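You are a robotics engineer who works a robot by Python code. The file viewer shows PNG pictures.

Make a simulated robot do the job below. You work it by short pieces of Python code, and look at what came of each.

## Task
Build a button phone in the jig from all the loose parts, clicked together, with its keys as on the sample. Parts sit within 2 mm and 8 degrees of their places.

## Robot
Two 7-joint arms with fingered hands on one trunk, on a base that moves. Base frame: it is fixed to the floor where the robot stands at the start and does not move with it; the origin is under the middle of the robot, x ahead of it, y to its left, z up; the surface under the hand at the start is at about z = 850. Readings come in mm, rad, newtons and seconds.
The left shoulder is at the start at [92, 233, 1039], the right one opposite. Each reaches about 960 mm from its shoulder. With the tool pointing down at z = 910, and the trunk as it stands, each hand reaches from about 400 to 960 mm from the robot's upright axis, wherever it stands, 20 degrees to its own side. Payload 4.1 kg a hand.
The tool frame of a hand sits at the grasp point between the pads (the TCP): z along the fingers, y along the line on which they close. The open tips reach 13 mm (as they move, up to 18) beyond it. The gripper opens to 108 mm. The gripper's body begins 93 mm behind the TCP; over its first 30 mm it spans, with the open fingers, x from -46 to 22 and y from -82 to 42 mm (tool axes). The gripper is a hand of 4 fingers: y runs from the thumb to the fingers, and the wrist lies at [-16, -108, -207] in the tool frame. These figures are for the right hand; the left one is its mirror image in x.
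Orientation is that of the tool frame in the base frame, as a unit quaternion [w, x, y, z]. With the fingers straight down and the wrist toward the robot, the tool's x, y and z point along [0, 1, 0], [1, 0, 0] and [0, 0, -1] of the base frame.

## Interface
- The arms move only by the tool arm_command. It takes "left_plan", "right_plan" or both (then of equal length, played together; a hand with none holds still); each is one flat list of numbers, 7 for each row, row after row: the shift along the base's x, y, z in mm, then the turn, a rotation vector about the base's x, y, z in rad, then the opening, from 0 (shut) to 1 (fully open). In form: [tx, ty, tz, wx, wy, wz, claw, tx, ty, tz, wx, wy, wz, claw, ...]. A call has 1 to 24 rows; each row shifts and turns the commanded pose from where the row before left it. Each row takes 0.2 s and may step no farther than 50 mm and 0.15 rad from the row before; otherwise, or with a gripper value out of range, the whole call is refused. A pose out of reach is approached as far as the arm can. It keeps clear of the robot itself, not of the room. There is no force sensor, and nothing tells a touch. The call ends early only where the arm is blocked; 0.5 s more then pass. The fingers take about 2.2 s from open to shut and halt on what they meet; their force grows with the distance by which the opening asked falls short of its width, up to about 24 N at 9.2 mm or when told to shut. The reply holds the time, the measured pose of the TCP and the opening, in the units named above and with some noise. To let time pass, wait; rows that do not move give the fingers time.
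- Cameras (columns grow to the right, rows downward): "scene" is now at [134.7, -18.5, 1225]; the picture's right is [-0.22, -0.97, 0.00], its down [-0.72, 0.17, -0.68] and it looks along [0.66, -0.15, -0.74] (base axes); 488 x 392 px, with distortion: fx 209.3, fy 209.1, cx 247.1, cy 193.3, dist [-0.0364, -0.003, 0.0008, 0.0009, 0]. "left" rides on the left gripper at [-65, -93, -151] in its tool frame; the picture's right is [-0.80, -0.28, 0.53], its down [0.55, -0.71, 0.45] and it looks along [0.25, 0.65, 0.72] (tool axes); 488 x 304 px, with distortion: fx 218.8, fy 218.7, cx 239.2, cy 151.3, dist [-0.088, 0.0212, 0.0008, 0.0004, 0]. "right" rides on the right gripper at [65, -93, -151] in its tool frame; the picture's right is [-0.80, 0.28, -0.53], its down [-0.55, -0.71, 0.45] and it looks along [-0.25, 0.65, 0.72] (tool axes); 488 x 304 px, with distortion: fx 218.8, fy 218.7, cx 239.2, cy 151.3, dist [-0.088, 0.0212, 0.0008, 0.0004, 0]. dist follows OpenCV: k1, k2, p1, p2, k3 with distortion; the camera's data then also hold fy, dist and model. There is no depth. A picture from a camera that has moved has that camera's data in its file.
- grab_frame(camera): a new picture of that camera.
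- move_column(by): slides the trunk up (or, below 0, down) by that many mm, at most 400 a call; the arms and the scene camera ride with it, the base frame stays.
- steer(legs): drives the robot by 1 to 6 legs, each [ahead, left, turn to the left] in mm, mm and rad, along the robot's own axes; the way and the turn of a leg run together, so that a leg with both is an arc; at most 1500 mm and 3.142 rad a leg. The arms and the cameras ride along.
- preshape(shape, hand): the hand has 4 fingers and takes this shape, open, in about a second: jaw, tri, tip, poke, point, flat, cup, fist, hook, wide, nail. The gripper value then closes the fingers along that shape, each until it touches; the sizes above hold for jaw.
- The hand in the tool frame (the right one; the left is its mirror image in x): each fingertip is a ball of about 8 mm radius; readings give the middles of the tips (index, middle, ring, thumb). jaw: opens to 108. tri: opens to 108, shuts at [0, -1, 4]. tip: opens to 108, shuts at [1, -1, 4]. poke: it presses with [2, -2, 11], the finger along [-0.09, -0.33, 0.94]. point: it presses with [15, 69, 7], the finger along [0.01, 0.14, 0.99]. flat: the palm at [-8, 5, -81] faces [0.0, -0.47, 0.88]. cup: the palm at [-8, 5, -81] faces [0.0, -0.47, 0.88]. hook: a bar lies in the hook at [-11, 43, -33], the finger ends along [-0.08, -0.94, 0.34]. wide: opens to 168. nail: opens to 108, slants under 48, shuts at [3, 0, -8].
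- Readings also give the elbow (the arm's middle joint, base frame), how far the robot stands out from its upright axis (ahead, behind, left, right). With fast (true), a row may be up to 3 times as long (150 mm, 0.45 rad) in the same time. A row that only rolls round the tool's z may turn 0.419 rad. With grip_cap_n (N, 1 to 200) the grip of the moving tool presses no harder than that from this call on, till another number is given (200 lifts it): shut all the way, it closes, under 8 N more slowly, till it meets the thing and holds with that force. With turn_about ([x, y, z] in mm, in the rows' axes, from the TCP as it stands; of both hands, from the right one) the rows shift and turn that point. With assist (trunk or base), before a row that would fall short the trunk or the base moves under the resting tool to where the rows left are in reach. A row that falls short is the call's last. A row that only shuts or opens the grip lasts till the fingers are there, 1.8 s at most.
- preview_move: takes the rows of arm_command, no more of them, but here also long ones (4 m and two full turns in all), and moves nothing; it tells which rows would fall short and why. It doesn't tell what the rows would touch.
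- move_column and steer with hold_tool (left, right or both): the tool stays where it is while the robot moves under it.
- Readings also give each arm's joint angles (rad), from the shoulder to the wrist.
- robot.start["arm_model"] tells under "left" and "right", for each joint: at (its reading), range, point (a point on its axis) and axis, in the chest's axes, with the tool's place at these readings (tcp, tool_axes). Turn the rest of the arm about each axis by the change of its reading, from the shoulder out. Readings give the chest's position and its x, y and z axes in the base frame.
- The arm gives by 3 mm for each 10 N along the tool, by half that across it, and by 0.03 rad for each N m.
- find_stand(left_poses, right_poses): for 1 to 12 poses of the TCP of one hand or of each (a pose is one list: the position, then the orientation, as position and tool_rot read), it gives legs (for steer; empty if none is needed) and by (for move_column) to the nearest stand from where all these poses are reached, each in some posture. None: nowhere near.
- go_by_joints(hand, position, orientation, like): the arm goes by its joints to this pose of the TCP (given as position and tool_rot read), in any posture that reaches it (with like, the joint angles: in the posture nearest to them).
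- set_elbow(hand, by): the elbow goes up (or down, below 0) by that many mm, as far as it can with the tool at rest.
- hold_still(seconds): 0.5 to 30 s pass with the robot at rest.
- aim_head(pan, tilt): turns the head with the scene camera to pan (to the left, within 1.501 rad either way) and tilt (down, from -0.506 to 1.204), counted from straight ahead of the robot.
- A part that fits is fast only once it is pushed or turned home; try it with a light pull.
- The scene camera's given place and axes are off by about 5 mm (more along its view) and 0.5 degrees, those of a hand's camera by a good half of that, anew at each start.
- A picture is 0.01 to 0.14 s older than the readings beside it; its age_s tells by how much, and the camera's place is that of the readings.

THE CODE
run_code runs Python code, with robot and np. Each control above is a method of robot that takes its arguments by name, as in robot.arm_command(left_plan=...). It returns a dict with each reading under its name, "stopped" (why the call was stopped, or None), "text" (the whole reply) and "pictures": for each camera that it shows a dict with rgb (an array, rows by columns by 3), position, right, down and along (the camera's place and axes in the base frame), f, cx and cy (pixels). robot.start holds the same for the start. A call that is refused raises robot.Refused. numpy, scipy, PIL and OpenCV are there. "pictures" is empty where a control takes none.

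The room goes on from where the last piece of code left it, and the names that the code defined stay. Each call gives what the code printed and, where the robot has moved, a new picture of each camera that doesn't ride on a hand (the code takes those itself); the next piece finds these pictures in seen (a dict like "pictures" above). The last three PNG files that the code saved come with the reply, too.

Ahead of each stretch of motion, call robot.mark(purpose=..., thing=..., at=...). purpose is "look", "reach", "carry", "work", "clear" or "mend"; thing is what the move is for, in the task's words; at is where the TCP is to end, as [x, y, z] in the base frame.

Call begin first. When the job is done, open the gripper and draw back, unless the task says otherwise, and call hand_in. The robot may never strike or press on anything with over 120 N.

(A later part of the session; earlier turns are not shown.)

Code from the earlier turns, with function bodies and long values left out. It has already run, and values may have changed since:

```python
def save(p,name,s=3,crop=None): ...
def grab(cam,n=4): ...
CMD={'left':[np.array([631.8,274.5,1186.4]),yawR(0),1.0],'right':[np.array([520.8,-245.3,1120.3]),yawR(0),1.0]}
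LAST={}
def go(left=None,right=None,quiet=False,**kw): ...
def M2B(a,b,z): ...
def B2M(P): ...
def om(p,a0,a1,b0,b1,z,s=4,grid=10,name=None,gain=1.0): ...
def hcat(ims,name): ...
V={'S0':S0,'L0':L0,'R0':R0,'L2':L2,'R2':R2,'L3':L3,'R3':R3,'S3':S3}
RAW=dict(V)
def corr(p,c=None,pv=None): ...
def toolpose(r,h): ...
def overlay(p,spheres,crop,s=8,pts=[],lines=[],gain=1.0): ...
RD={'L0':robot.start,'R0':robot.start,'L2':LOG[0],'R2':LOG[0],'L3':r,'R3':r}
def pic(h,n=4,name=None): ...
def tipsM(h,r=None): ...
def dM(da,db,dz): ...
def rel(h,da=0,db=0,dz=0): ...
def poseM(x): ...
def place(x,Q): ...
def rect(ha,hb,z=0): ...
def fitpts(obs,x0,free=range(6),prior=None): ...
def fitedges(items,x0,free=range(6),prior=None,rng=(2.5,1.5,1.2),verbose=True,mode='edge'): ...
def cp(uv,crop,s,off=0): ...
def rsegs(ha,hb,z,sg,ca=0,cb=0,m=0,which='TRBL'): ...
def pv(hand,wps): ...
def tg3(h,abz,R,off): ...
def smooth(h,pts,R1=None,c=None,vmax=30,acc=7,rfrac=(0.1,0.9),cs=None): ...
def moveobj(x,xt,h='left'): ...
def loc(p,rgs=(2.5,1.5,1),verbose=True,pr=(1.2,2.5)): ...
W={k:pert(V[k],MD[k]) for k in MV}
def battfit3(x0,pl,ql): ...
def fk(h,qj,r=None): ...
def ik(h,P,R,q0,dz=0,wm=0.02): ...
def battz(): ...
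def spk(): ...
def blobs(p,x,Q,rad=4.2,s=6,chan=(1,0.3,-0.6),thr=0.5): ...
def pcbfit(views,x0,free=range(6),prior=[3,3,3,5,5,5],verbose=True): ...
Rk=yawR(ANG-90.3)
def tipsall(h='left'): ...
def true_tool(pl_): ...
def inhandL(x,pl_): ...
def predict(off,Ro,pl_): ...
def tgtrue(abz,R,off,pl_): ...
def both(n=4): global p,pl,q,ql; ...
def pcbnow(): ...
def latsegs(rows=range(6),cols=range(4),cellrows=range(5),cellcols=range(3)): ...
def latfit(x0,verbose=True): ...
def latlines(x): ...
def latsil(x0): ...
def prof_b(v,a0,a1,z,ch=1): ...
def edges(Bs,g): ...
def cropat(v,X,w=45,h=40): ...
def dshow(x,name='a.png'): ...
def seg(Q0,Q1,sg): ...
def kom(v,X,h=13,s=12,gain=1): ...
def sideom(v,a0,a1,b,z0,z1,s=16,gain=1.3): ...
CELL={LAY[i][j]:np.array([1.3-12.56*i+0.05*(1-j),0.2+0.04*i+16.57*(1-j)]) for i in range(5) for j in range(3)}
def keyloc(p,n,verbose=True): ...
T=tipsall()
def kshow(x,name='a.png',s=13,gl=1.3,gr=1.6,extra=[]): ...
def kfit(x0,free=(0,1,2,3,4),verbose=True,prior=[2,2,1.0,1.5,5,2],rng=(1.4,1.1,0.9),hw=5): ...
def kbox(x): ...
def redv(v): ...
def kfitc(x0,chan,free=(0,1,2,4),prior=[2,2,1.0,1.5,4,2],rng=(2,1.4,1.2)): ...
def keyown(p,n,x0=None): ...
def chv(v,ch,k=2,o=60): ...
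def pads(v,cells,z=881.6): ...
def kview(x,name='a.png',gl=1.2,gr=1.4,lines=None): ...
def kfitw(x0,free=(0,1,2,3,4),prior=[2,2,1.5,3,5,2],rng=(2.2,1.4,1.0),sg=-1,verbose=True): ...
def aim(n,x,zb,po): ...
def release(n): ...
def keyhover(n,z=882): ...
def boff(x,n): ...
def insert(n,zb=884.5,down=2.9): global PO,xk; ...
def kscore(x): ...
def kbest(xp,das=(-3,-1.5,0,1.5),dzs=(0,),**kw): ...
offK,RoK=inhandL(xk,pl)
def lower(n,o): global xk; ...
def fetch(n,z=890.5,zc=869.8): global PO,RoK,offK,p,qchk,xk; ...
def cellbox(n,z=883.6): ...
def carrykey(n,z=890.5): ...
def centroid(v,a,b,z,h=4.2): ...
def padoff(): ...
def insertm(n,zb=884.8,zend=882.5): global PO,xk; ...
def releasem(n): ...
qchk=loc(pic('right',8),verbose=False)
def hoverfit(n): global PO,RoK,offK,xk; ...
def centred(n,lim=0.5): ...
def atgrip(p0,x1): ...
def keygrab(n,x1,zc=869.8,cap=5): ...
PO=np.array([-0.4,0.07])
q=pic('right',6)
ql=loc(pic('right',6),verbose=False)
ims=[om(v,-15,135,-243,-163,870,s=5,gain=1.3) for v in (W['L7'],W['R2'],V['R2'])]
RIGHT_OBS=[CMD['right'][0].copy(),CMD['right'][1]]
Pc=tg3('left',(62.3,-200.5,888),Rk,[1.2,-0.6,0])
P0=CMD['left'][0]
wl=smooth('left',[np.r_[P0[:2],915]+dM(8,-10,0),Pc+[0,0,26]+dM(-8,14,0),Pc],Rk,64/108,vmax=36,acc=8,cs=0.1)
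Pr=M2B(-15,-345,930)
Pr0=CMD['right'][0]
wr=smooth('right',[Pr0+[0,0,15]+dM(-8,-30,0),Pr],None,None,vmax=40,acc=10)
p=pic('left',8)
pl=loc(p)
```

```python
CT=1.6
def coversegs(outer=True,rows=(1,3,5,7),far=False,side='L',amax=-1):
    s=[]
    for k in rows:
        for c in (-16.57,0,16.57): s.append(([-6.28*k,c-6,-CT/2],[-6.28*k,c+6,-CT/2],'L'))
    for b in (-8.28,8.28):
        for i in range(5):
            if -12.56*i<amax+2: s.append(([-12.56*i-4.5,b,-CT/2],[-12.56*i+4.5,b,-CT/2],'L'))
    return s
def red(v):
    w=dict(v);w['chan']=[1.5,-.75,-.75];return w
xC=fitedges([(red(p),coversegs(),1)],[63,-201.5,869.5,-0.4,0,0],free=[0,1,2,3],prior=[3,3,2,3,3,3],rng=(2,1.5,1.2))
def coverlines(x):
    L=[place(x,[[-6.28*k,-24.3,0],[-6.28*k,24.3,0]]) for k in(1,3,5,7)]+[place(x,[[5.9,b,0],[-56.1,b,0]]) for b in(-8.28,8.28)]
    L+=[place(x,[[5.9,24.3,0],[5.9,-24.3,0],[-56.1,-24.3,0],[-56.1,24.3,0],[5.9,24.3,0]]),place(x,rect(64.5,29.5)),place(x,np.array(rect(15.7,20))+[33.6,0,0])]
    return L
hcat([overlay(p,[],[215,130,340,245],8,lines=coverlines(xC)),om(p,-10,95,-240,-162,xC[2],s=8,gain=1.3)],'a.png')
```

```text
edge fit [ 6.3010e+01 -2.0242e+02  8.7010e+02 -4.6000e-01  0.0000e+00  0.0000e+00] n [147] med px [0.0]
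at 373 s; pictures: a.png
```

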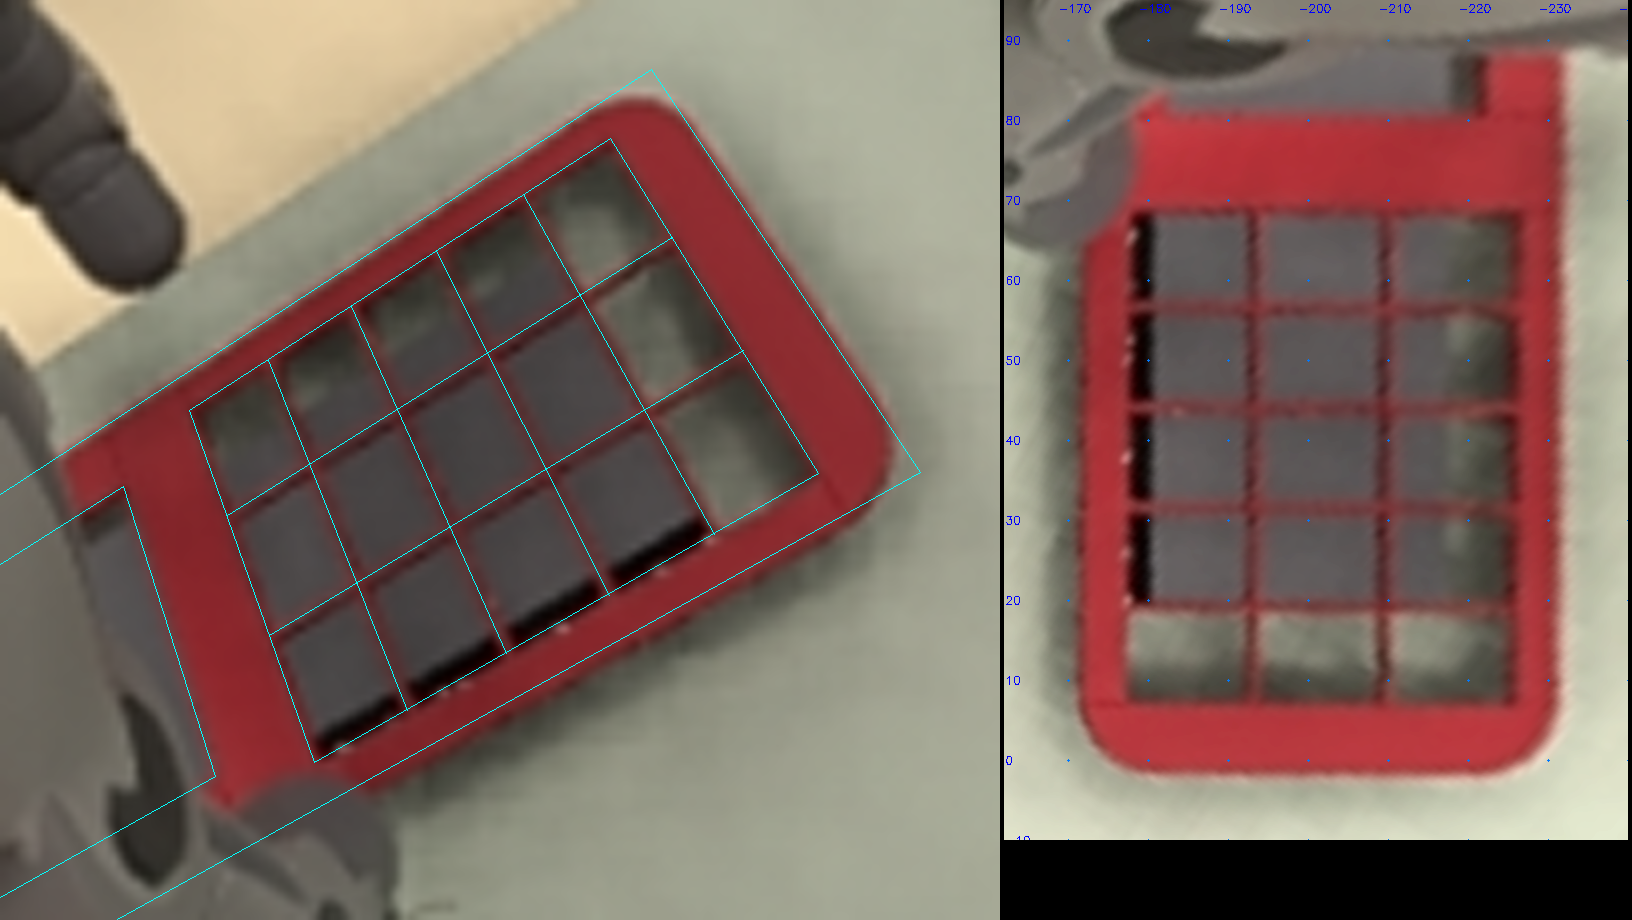

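```python
P1=rel('left',-0.4,-1.0,0)
go(left=[(np.r_[P1[:2],876],None,62.5/108,6),(np.r_[P1[:2],868.3],None,None,3)])
p=pic('left',8)
xC=fitedges([(red(p),coversegs(),1)],xC,free=[0,1,2,3],prior=[3,3,2,3,3,3],rng=(2,1.5,1.2))
T=tipsall();print(tipsM('left'))
hcat([overlay(p,[(T[0],7),(T[3],7)],[200,125,340,260],7,lines=coverlines(xC))],'a.png')
```

```text
left t 374.0 pos [429.0, -294.4, 870.9] err [-1.6  0.9  2.6] rot err [-0.004  0.003 -0.003] open 62.1 tips [-0.5, 37.8, -0.2] [4.3, -40.5, -2.3] stopped None
Traceback (most recent call last):
  File "code188", line 3, in <module>
    p=pic('left',8)
  File "code18", line 10, in pic
    p=grab(h,n); p=fromread(p,LAST['r']);
                   ~~~~~~~~^^^^^^^^^^^^^
  File "code14", line 3, in fromread
    h=p['cam']; P,R=toolpose(r,h); pos,M=CT[h]; q=dict(p)
                                         ~~^^^
TypeError: 'float' object is not subscriptable
at 374 s; pictures: scene
```

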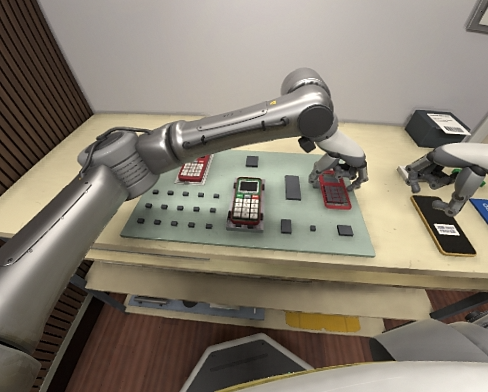

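```python
import linecache
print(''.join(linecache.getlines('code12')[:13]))
CT={}
for h,ks in (('left',('L7','L8','L9')),('right',('R7','R8'))):
    for k in ks:
        P,R=toolpose(RD[k],h); c=(R.inv().apply(RAW[k]['position']-P),R.inv().apply(np.array([RAW[k]['right'],RAW[k]['down'],RAW[k]['along']])))
        print(k,np.round(c[0],3),np.round(c[1],5).tolist())
    CT[h]=c
CTH=1.6
def coversegs(rows=(1,3,5,7),amax=-1):
    s=[]
    for k in rows:
        for c in (-16.57,0,16.57): s.append(([-6.28*k,c-6,-CTH/2],[-6.28*k,c+6,-CTH/2],'L'))
    for b in (-8.28,8.28):
        for i in range(5):
            if -12.56*i<amax+2: s.append(([-12.56*i-4.5,b,-CTH/2],[-12.56*i+4.5,b,-CTH/2],'L'))
    return s
p=pic('left',8)
xC=fitedges([(red(p),coversegs(),1)],xC,free=[0,1,2,3],prior=[3,3,2,3,3,3],rng=(2,1.5,1.2))
T=tipsall();print(tipsM('left'))
hcat([overlay(p,[(T[0],7),(T[3],7)],[200,125,340,260],7,lines=coverlines(xC))],'a.png')
```

```text
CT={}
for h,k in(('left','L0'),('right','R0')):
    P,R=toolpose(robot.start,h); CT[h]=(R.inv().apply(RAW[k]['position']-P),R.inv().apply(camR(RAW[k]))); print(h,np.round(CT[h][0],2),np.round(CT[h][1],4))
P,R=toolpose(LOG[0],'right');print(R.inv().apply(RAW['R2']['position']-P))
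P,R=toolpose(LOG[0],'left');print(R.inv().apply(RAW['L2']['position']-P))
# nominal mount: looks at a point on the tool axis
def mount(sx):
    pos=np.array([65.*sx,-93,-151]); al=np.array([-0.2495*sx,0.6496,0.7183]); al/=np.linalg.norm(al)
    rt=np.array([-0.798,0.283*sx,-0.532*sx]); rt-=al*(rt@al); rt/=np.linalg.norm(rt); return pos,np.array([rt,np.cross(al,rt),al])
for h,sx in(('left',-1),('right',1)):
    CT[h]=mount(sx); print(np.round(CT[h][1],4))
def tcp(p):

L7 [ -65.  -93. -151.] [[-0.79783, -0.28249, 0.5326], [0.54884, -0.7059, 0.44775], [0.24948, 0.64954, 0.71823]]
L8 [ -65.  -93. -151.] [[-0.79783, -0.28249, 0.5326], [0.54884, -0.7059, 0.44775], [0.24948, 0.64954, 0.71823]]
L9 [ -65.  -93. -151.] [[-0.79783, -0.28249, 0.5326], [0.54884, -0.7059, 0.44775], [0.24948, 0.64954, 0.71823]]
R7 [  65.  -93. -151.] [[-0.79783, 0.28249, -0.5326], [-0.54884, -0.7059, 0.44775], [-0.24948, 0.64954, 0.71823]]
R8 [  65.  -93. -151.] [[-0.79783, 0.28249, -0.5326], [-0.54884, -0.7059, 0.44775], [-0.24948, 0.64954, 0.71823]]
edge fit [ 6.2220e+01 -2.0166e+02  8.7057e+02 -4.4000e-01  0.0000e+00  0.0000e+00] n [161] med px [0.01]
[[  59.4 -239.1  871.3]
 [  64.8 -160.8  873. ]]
at 374 s; pictures: a.png
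```

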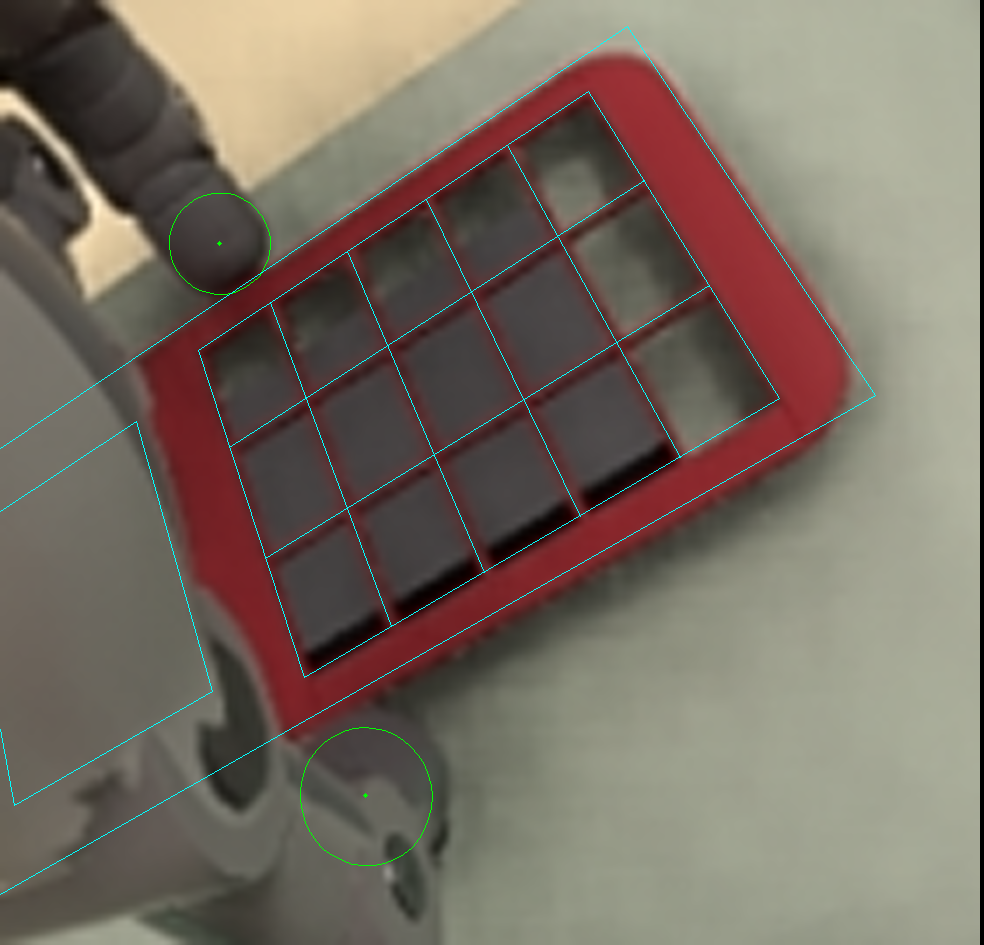

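```python
go(left=[(rel('left',0.5,-1.0,-2.6),None,None,1.3),(None,None,0),(None,None,0),(None,None,0),(None,None,0)],grip_cap_n=4.5)
p=pic('left',8)
xC2=fitedges([(red(p),coversegs(),1)],xC,prior=[3,3,2,3,3,3],rng=(2,1.5,1.2))
T=tipsall();print(tipsM('left'))
hcat([overlay(p,[(T[0],7),(T[3],7)],[200,125,340,260],7,lines=coverlines(xC2))],'a.png')
```

```text
left t 375.9 pos [430.9, -296.1, 868.2] err [0.2 0.4 2.5] rot err [-0.006  0.003 -0.003] open 55.4 tips [-0.5, 34.5, -3.7] [2.0, -35.0, -5.4] stopped None
edge fit [ 6.3780e+01 -2.0161e+02  8.6965e+02 -3.4000e-01 -1.0000e-01 -3.2000e-01] n [162] med px [0.01]
[[  61.7 -236.8  872.1]
 [  64.8 -167.3  873.4]]
at 376 s; pictures: scene, a.png
```

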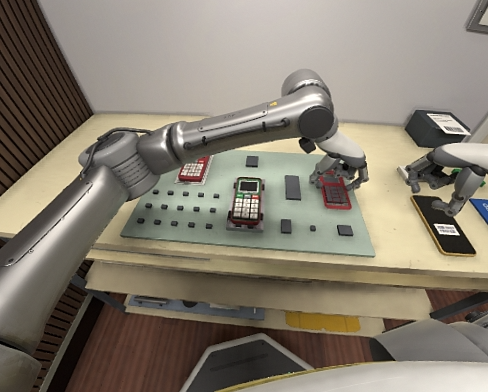

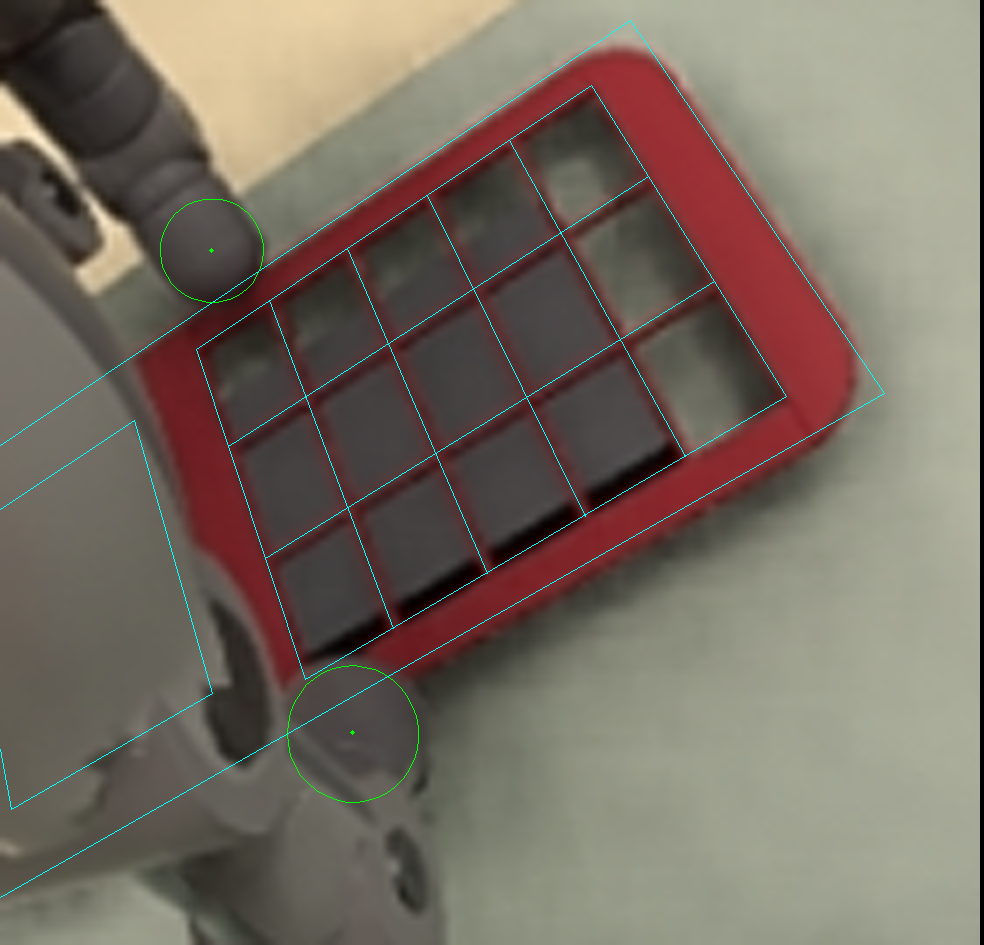

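```python
robot.mark(purpose='carry',thing='front cover',at=M2B(0.5,0.3,886).tolist())
go(left=[(rel('left',0,0,7),None,None,1),(rel('left',0,0,13),None,None,2)])
p=pic('left',8)
T=tipsall();print(tipsM('left'))
hcat([overlay(p,[(T[0],7),(T[3],7)],[200,115,350,260],6,lines=coverlines(xC2+[0,0,13,0,0,0]))],'a.png')
```

```text
left t 378.3 pos [430.9, -297.0, 881.6] err [ 0.2 -0.5  2.9] rot err [-0.006  0.003 -0.003] open 52.4 tips [0.2, 30.7, -5.9] [1.9, -33.2, -5.7] stopped None
[[  62.7 -233.8  887.7]
 [  64.9 -170.   887.1]]
at 378 s; pictures: scene, a.png
```

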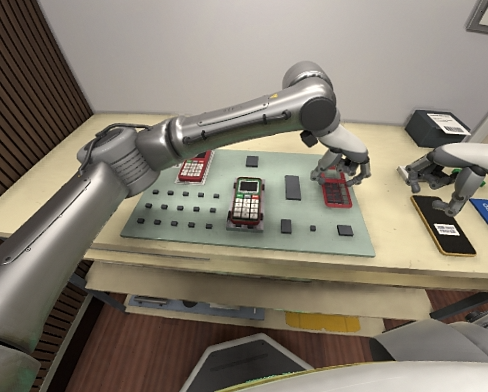

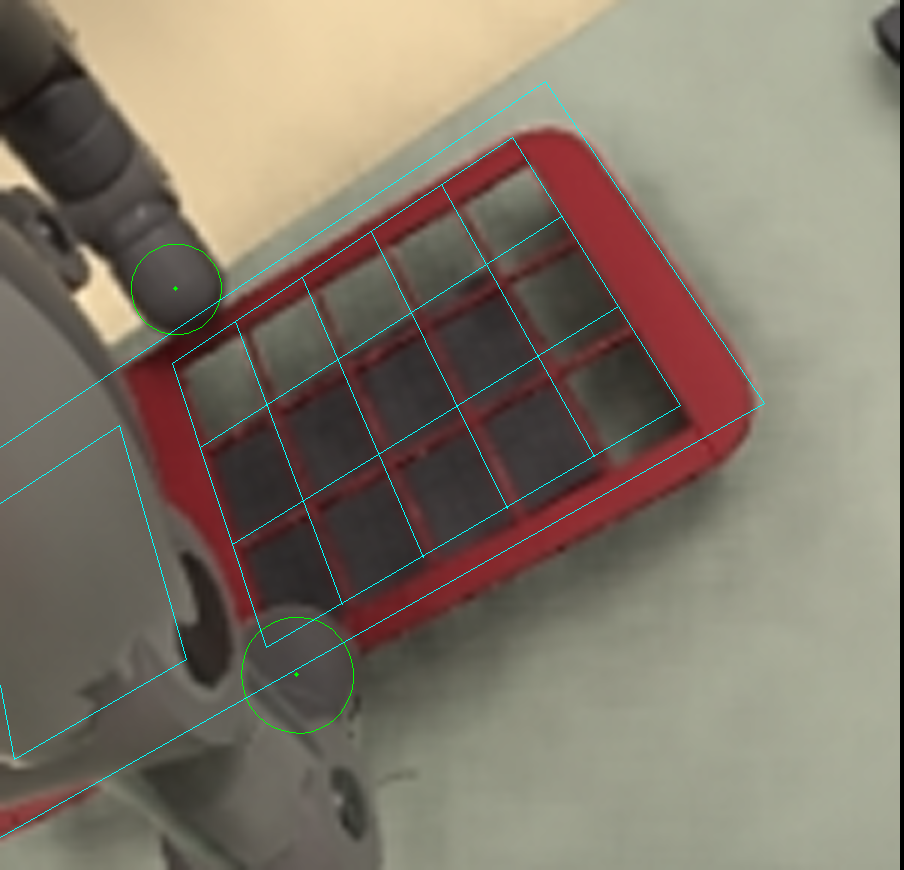

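```python
cr=[200,115,350,260]
obs=[(p,[-56.1,-24.3,0],cp((527,158),cr,6),1),(p,[-56.1,24.3,0],cp((690,428),cr,6),1),(p,[5.9,-24.3,0],cp((183,372),cr,6),1),(p,[-6.28,8.28,0],cp((314,508),cr,6),1),(p,[-43.96,8.28,0],cp((557,377),cr,6),1),(p,[-43.96,-8.28,0],cp((508,280),cr,6),1)]
x=fitpts(obs,xC2+[0,0,11,0,-4,0],prior=[5,5,5,5,8,5])
xC3=fitedges([(red(p),coversegs(),1)],x,prior=[3,3,3,3,5,5],rng=(2,1.5,1.2))
hcat([overlay(p,[],cr,6,lines=coverlines(xC3))],'a.png')
Pt,Rt=toolpose(LAST['r'],'left');print(Rt.inv().apply(M2B(*xC3[:3])-Pt))
print(B2M(place(xC3,[[-64,0,-CTH],[64,0,-CTH]])))
```

```text
fit [ 6.370e+01 -2.012e+02  8.798e+02 -9.000e-01 -2.800e+00 -4.000e-01] res [ 0.5  0.2  0.7 -0.1  0.1 -0.4  0.2  0.3 -0.6 -0.4 -0.9  0.4 -0.   0.1
 -0.2 -0.1  0.2 -0. ]
edge fit [ 6.3630e+01 -2.0122e+02  8.8169e+02 -6.0000e-02 -5.1800e+00 -4.3000e-01] n [162] med px [0.0]
[ 0.8674183  -1.96405769 -0.10460429]
[[ 3.91500764e-02 -2.01163943e+02  8.74315821e+02]
 [ 1.27515594e+02 -2.01305809e+02  8.85880259e+02]]
at 378 s; pictures: a.png
```

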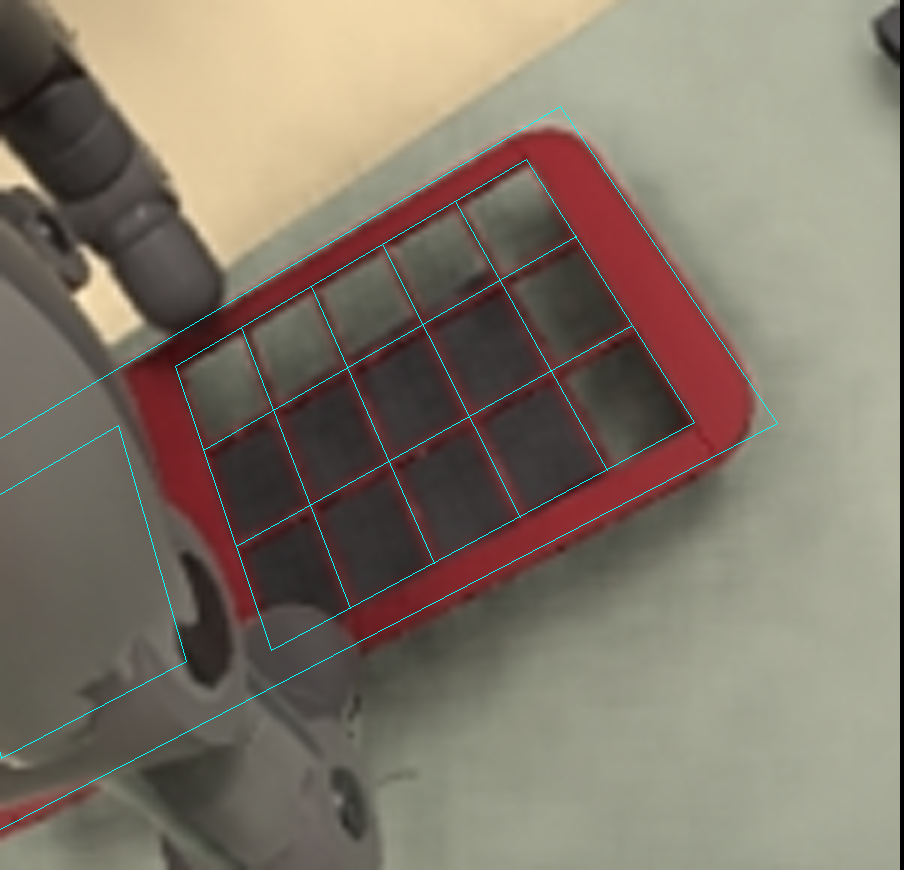

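```python
offC0=Rt.inv().apply(M2B(*xC3[:3])-Pt);RoC0=Rt.inv()*poseM(xC3)[1]
xT=np.array([0.85,0.3,896.5,-0.2,0,0])
Pc,Rc=moveobj(xC3,xT);Pc=Pc+[1.0,-0.8,1.3];P0=CMD['left'][0]
wl=smooth('left',[np.r_[P0[:2],903]+dM(-3,10,0),Pc+[0,0,10]+dM(3,-12,0),Pc],Rc,None,vmax=25,acc=4,rfrac=(0.05,0.6))
wr=smooth('right',[RIGHT_OBS[0]+[0,0,15]+dM(-5,-30,0),RIGHT_OBS[0]],None,None,vmax=28,acc=7)
wr=[(None,None,None)]*max(0,len(wl)-len(wr))+wr
print(len(wl),len(wr))
go(left=wl,right=wr)
both(8);print(pl['d'],ql['d'])
xc=predict(offC0,RoC0,pl);print(np.round(xc,2))
def cview(x,name='a.png',gl=1.2,gr=1.4,lines=True):
    hcat([overlay(pl,[],[205,115,345,255],5,lines=coverlines(x) if lines else [],gain=gl),overlay(ql,[],[25,15,200,130],5,lines=coverlines(x) if lines else [],gain=gr)],name)
cview(xc)
```

```text
15 15
left t 381.8 pos [431.4, -86.0, 895.2] err [-1.1  0.2  0.3] rot err [ 0.001 -0.    -0.005] open 52.4 tips [0.2, 30.7, -5.9] [1.9, -33.2, -5.7] stopped None
right t 381.8 pos [390.4, -247.9, 903.7] err [-0.8 -0.3 -1.3] rot err [0.    0.    0.004] open 29.7 tips [2.7, 21.3, -8.1] [-0.4, -22.9, -8.7] stopped None
[-0.75121947 -0.28468501  1.11299404  0.91675979 -0.19619532  1.44899892] [ 1.5830498   1.19295989  1.42319864  0.80668068  1.40993983 -0.21371031]
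[ 1.7000e-01 -1.2000e-01  8.9626e+02 -3.0000e-01 -6.0000e-02  4.6000e-01]
at 382 s; pictures: scene, a.png
```

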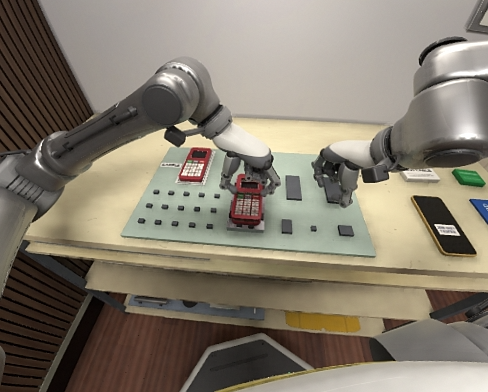

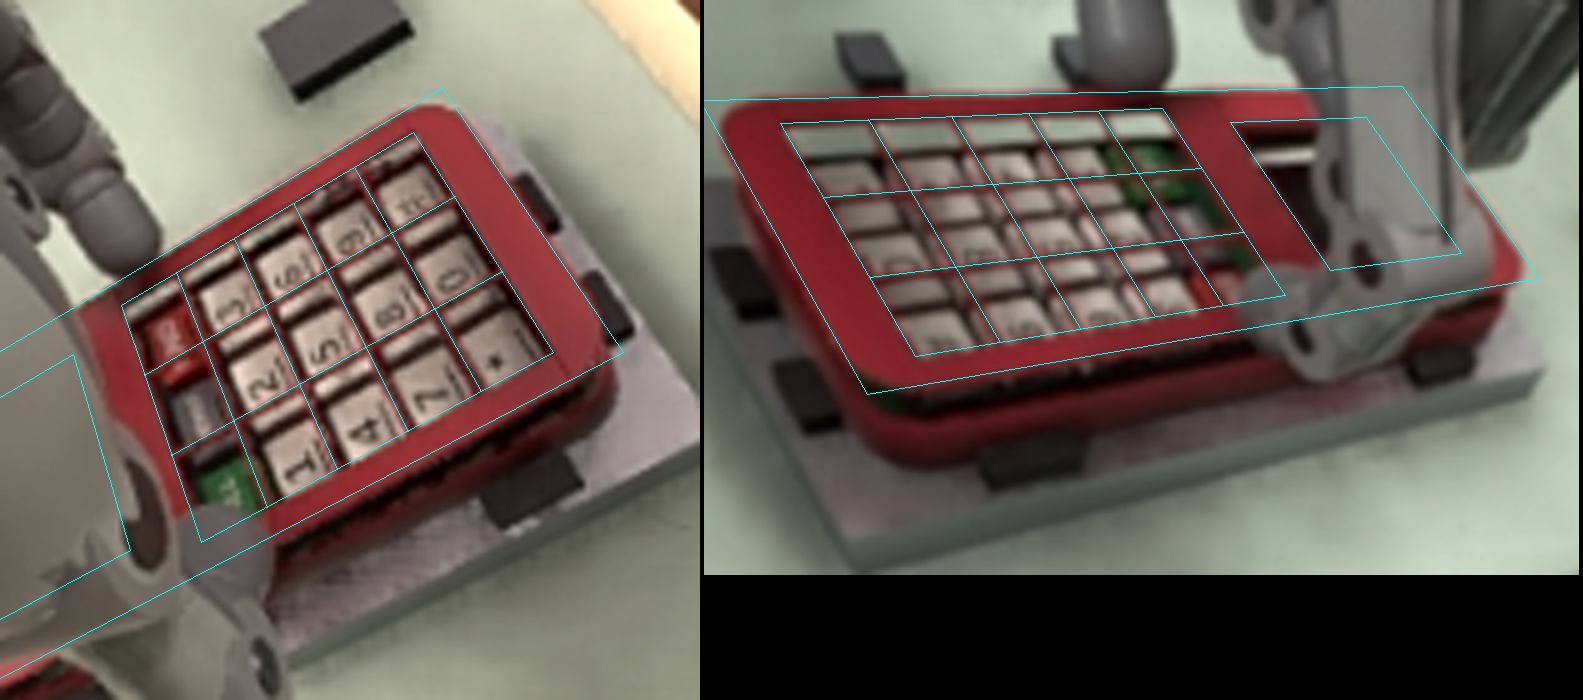

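```python
def coverfit(x0,verbose=True,rng=(1.6,1.2,1.0)):
    h=CTH/2; sl=[];sr=[]
    for k in (1,3,5,7):
        for c in (-16.57,0,16.57):
            if k==1 and c<-1: continue
            s=([-6.28*k,c-6,-h],[-6.28*k,c+6,-h],'L'); sl.append(s)
            if k>1: sr.append(s)
    for b in (-8.28,8.28):
        for i in range(1,5):
            s=([-12.56*i-4.5,b,-h],[-12.56*i+4.5,b,-h],'L'); sl.append(s); sr.append(s)
    # outer edges seen against the mat / jig
    sl+=[([-8,-29.5,0],[-54,-29.5,0],-1)]
    sr+=[([-54,29.5,0],[-8,29.5,0],-1),([12,29.5,0],[28,29.5,0],-1),([17.9,18,0],[17.9,-6,0],-1)]
    return fitedges([(red(pl),sl,1),(red(ql),sr,1)],x0,prior=[2,2,2,2,2,2],rng=rng,verbose=verbose)
xc=coverfit(xc)
cview(xc)
offC,RoC=inhandL(xc,pl);print(offC)
# keys as last seen uncovered
for c in ['CALL','MENU','END','1','2','3','4','5','6','7','8','9','*','#']:
    if c in('CALL','MENU','END'): continue
    x=fitedges([(qchk,rsegs(5,7,0,-1,m=1),1)],[*(CELL[c]+PO),887.6,-0.2,0,0],free=[0,1,3],prior=[2,2,1,3,1,1],rng=(1.2,1.0),verbose=False)
    print(c,np.round(x[:2]-CELL[c]-PO,2),round(x[3],1),end=' | ')
```

```text
edge fit [ 2.4000e-01 -1.2000e-01  8.9627e+02 -2.0000e-01  4.5000e-01  3.1000e-01] n [176, 187] med px [0.1, 0.1]
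[ 0.9434554  -1.96335998 -0.11957702]
1 [-0.2  0.3] -0.3 | 2 [ 0.19 -0.  ] 0.7 | 3 [ 0.24 -0.53] 0.2 | 4 [-0.12  0.25] -0.0 | 5 [-0.02  0.05] 0.4 | 6 [ 0.2  -0.64] 0.6 | 7 [0.19 0.18] -0.6 | 8 [-0.28  0.03] 1.5 | 9 [-0.01 -0.39] 0.3 | * [-0.53  0.27] 1.0 | # [-0.05 -0.27] -0.5 |
at 382 s; pictures: a.png
```

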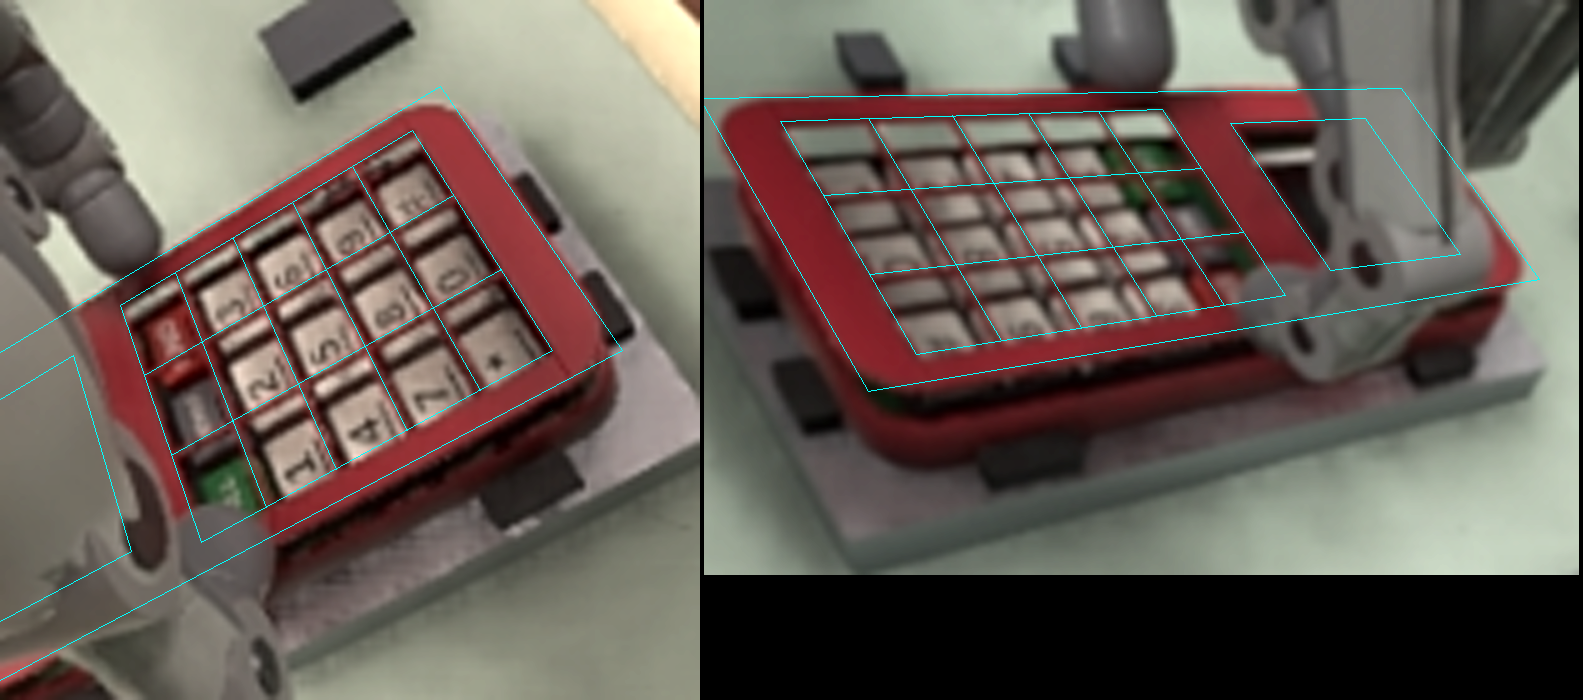

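```python
xT=np.array([0.88,0.2,890.2,-0.2,0,0])
Pc,Rc=moveobj(xc,xT)
go(left=[(Pc+[0,0,3],Rc,None,3),(Pc,None,None,1.5)])
both(8)
xc=coverfit(predict(offC,RoC,pl));print(np.round(predict(offC,RoC,pl),2),'off',np.round(xc-xT,2))
cview(xc,lines=False)
```

```text
left t 383.0 pos [432.7, -84.8, 889.9] err [-0.5  1.3  1.1] rot err [ 0.001  0.001 -0.007] open 52.4 tips [0.2, 30.7, -5.9] [1.9, -33.2, -5.7] stopped None
edge fit [ 1.3700e+00  5.0000e-02  8.8973e+02 -2.2000e-01 -4.0000e-02  5.0000e-02] n [176, 180] med px [0.1, 0.1]
[ 1.3900e+00  1.7000e-01  8.8999e+02 -2.0000e-01  9.0000e-02 -1.0000e-02] off [ 0.49 -0.15 -0.47 -0.02 -0.04  0.05]
at 383 s; pictures: scene, a.png
```

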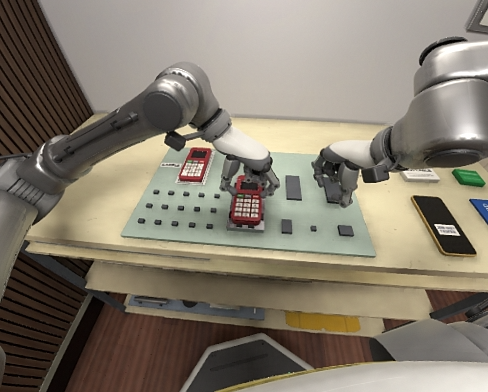

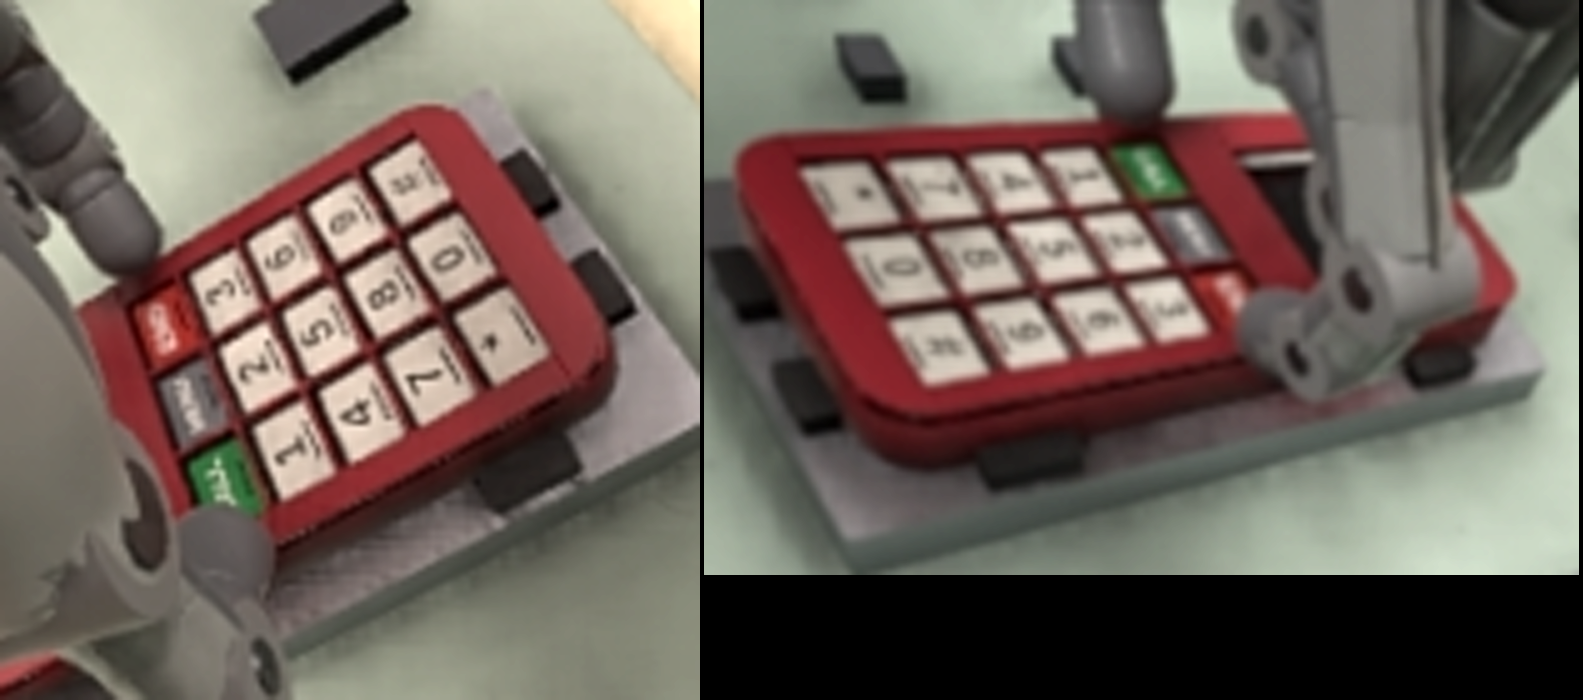

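```python
go(left=[(rel('left',-0.45,0.1,-0.2),None,None),(rel('left',-0.45,0.1,-2.6),None,None,0.8)])
both(8)
xp=predict(offC,RoC,pl);xc=coverfit(xp);print(np.round(xp,2),'off',np.round(xc-xT,2))
cview(xc,lines=False)
```

```text
left t 383.9 pos [431.0, -86.4, 888.4] err [-1.8 -0.6  2.2] rot err [ 0.001 -0.001 -0.007] open 52.3 tips [0.2, 30.7, -5.9] [1.9, -33.2, -5.7] stopped None
edge fit [ 5.5000e-01 -7.0000e-02  8.8812e+02 -2.6000e-01  1.8000e-01 -3.8000e-01] n [176, 180] med px [0.1, 0.11]
[ 4.100e-01  5.000e-02  8.883e+02 -2.100e-01 -4.000e-02  2.000e-02] off [-0.33 -0.27 -2.08 -0.06  0.18 -0.38]
at 384 s; pictures: scene, a.png
```

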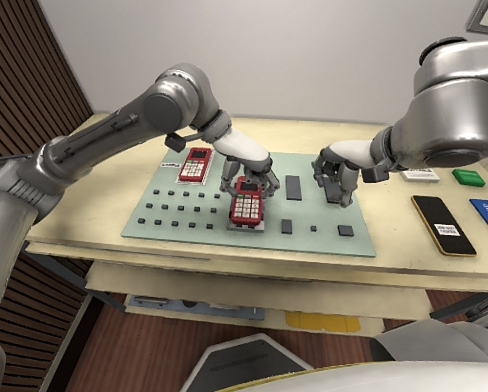

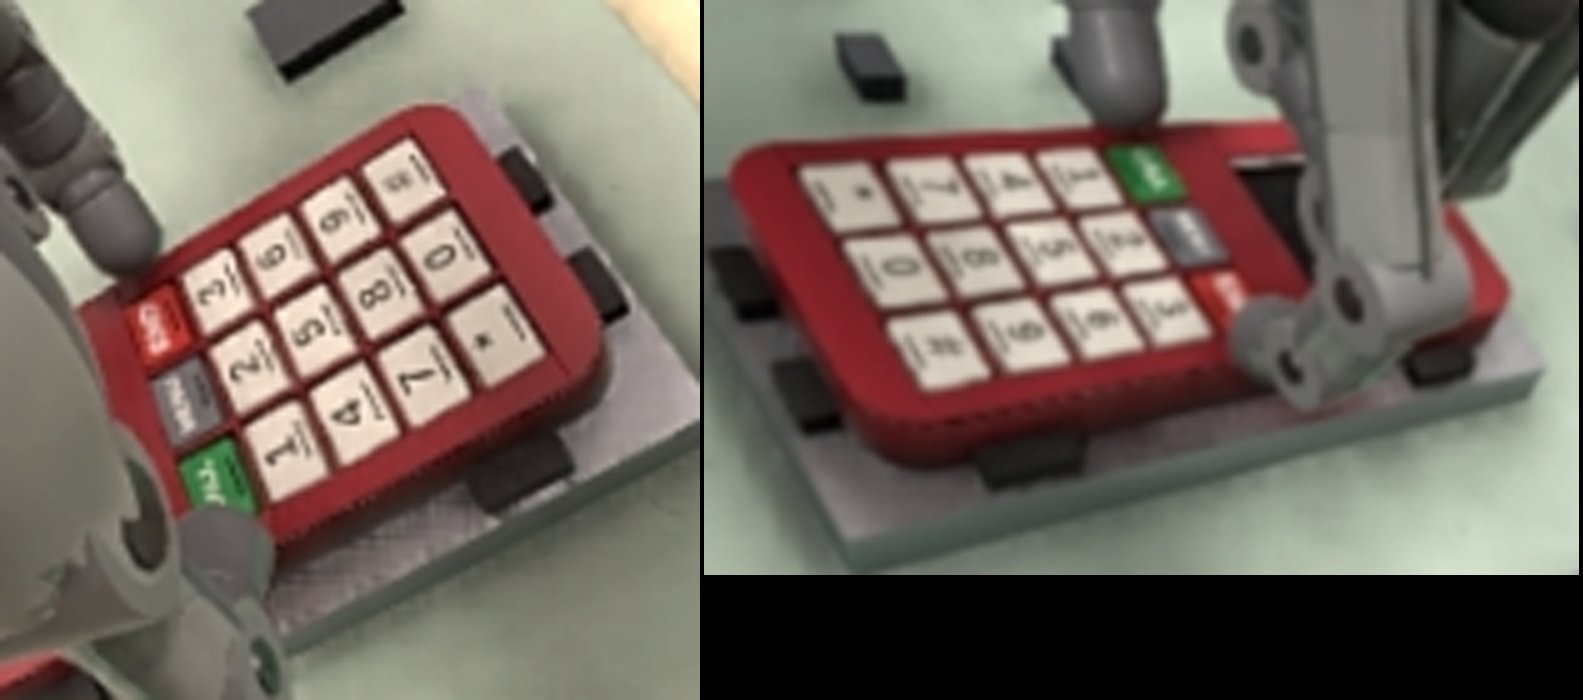

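```python
robot.mark(purpose='clear',thing='front cover',at=rel('left',0,0,14).tolist())
go(left=[(rel('left',0.2,0.15,0),None,60/108),(rel('left',0.2,0.15,1),None,None),(rel('left',0.2,0.15,3),None,None),(rel('left',0.2,0.15,15),None,None,6)])
both(8)
xc=coverfit(np.array([0.8,0.2,887.4,-0.2,0,0]));print('off',np.round(xc-xT,2))
cview(xc,lines=False);W['Lcov0']=pl;W['Rcov0']=ql
print(tipsM('left'))
```

```text
left t 386.0 pos [432.1, -84.6, 902.7] err [-0.9  1.1  1.5] rot err [ 0.001 -0.001 -0.007] open 59.9 tips [-0.2, 37.4, -0.8] [2.5, -38.4, -2.7] stopped None
edge fit [ 8.0000e-01 -1.1000e-01  8.8804e+02 -3.8000e-01  0.0000e+00 -5.0000e-01] n [165, 179] med px [0.1, 0.1]
off [-0.08 -0.31 -2.16 -0.18  0.   -0.5 ]
[[-7.000e-01 -3.760e+01  9.034e+02]
 [ 3.300e+00  3.810e+01  9.053e+02]]
at 386 s; pictures: scene, a.png
```

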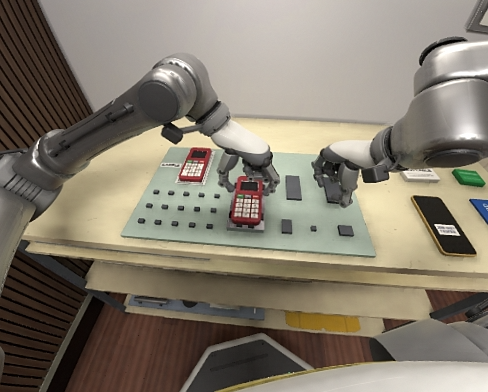

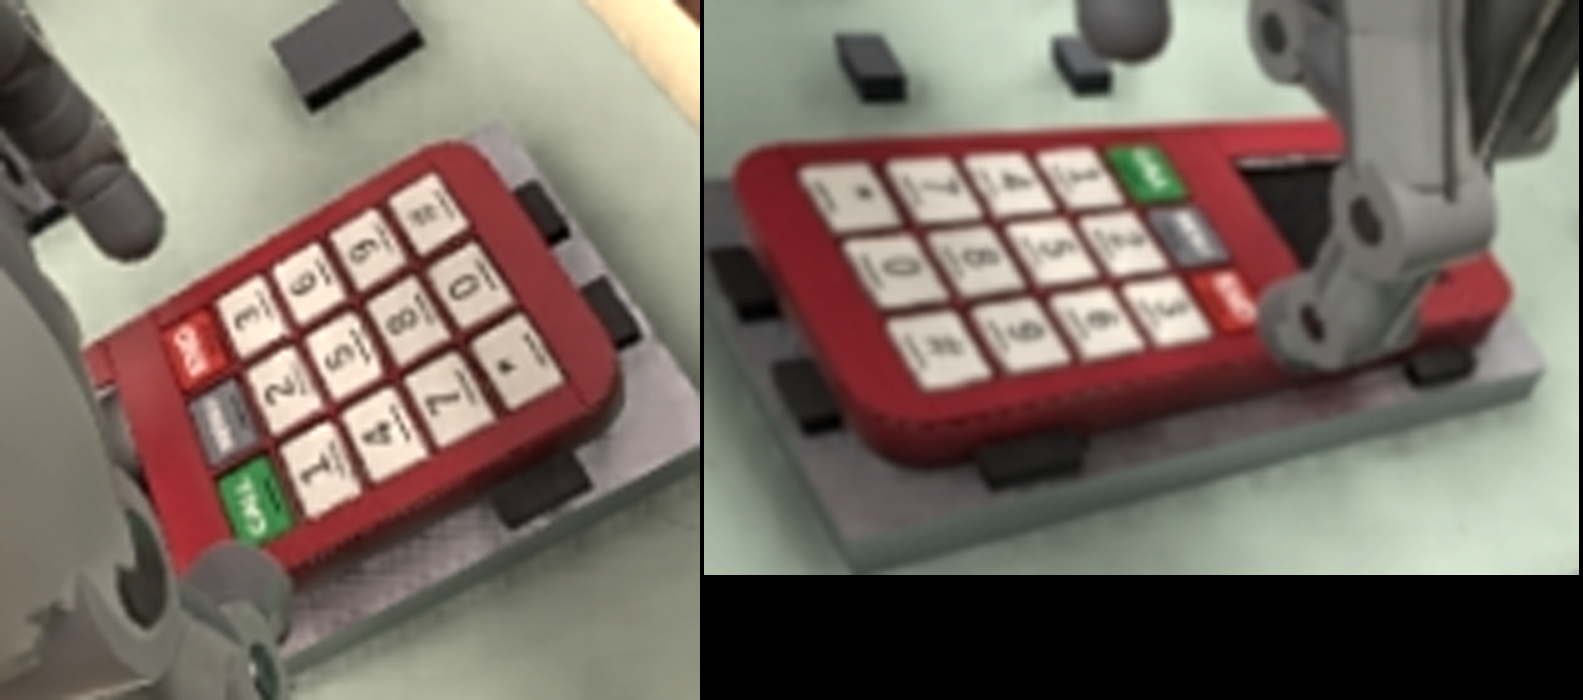

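```python
Pp=tgtrue((12.3,0.2,895),Rk,[-0.5,-0.4,0],pl)
robot.mark(purpose='work',thing='front cover',at=M2B(12.8,0,886).tolist())
go(left=[(Pp+[0,0,3],Rk,28/108,6),(None,None,None),(None,None,None),(Pp+[0,0,-4],None,None,4),(Pp+[0,0,-12.5],None,None,1.8)],grip_cap_n=200)
both(8)
print(B2M(true_tool(pl)[0]))
xc=coverfit(np.array([0.8,0.1,887.2,-0.2,0,0]))
cview(xc,lines=False)
```

```text
left t 388.9 pos [444.3, -90.6, 884.3] err [-1.  -1.7  3.1] rot err [-0.001  0.006 -0.003] open 26.2 tips [-1.6, 19.3, -9.0] [-1.6, -19.2, -10.3] stopped None
[ 12.88126814  -1.29314594 884.16040856]
edge fit [ 1.0000e+00  4.7000e-01  8.8682e+02 -1.8000e-01  7.0000e-02 -4.1000e-01] n [178, 152] med px [0.12, 0.2]
at 389 s; pictures: scene, a.png
```

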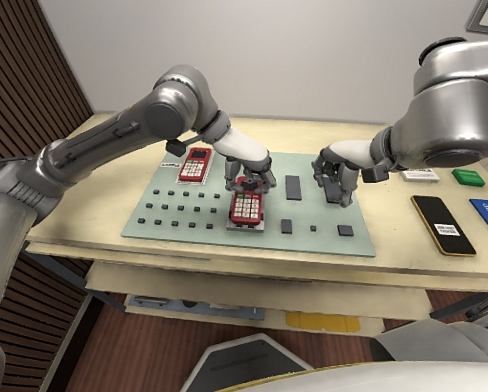

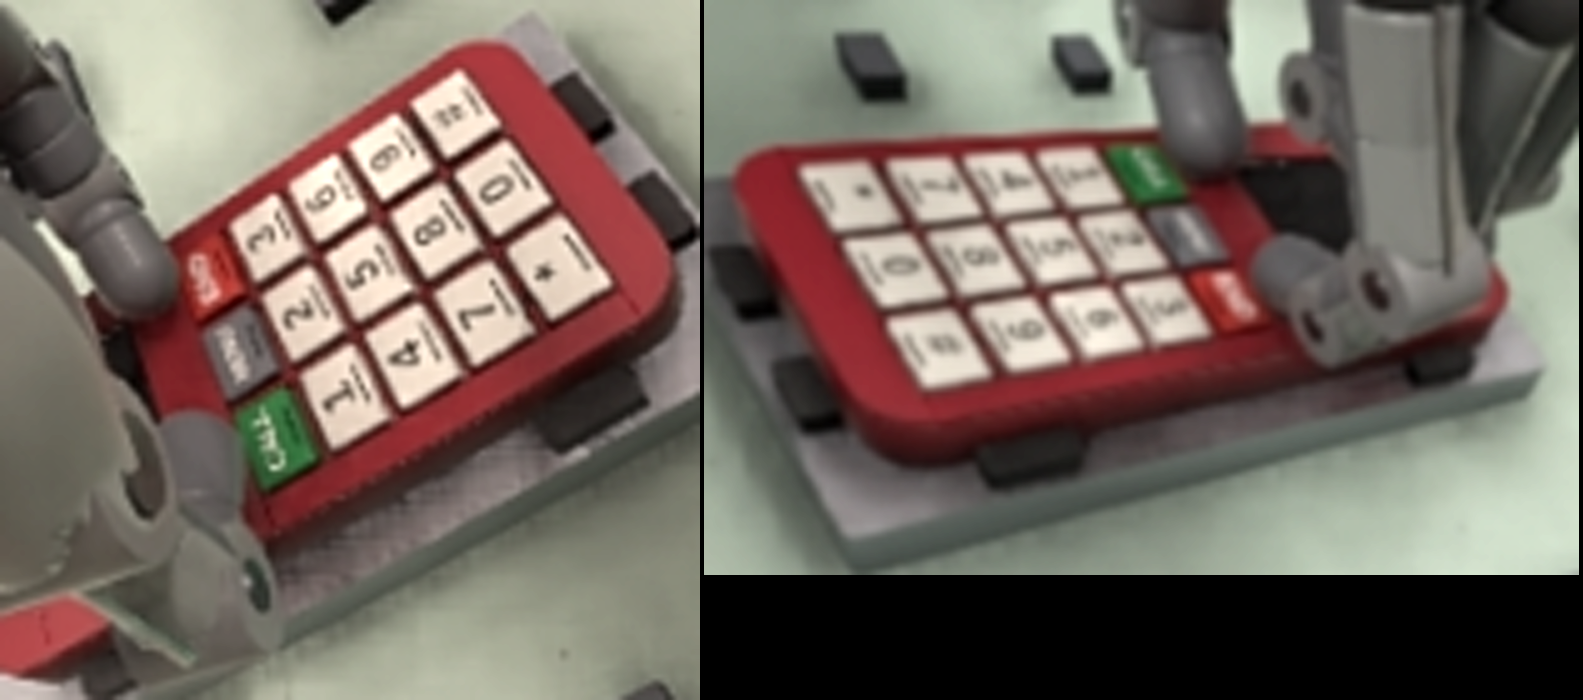

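```python
go(left=[(rel('left',0,0,-2),None,None,2)])
robot.mark(purpose='clear',thing='front cover',at=rel('left',0,0,21).tolist())
go(left=[(rel('left',0,0,8),None,None,4),(rel('left',0,1,14),None,None,6),(rel('left',0,1,21),None,58/108,4),(None,None,None)])
both(8)
print(B2M(true_tool(pl)[0]))
xc=coverfit(np.array([0.9,0.3,887.2,-0.2,0,0]))
cview(xc,lines=False);W['Lcov1']=pl;W['Rcov1']=ql
hcat([overlay(v,[],[30,60,130,125],7,gain=1.8) for v in (W['Rcov0'],ql)],'b.png')
```

```text
left t 389.6 pos [444.2, -90.8, 884.0] err [-1.1 -1.9  4.8] rot err [-0.003  0.007 -0.003] open 26.5 tips [-2.1, 17.6, -9.2] [0.3, -19.5, -10.8] stopped None
left t 391.5 pos [445.2, -87.6, 901.7] err [-0.4  0.4  1.5] rot err [ 0.001  0.006 -0.003] open 57.4 tips [0.0, 37.0, -2.5] [3.0, -36.3, -3.2] stopped None
[1.25349755e+01 4.19221895e-01 9.01435344e+02]
edge fit [ 9.3000e-01  3.5000e-01  8.8684e+02 -4.7000e-01  1.3000e-01 -7.5000e-01] n [171, 160] med px [0.11, 0.1]
at 392 s; pictures: scene, a.png, b.png
```

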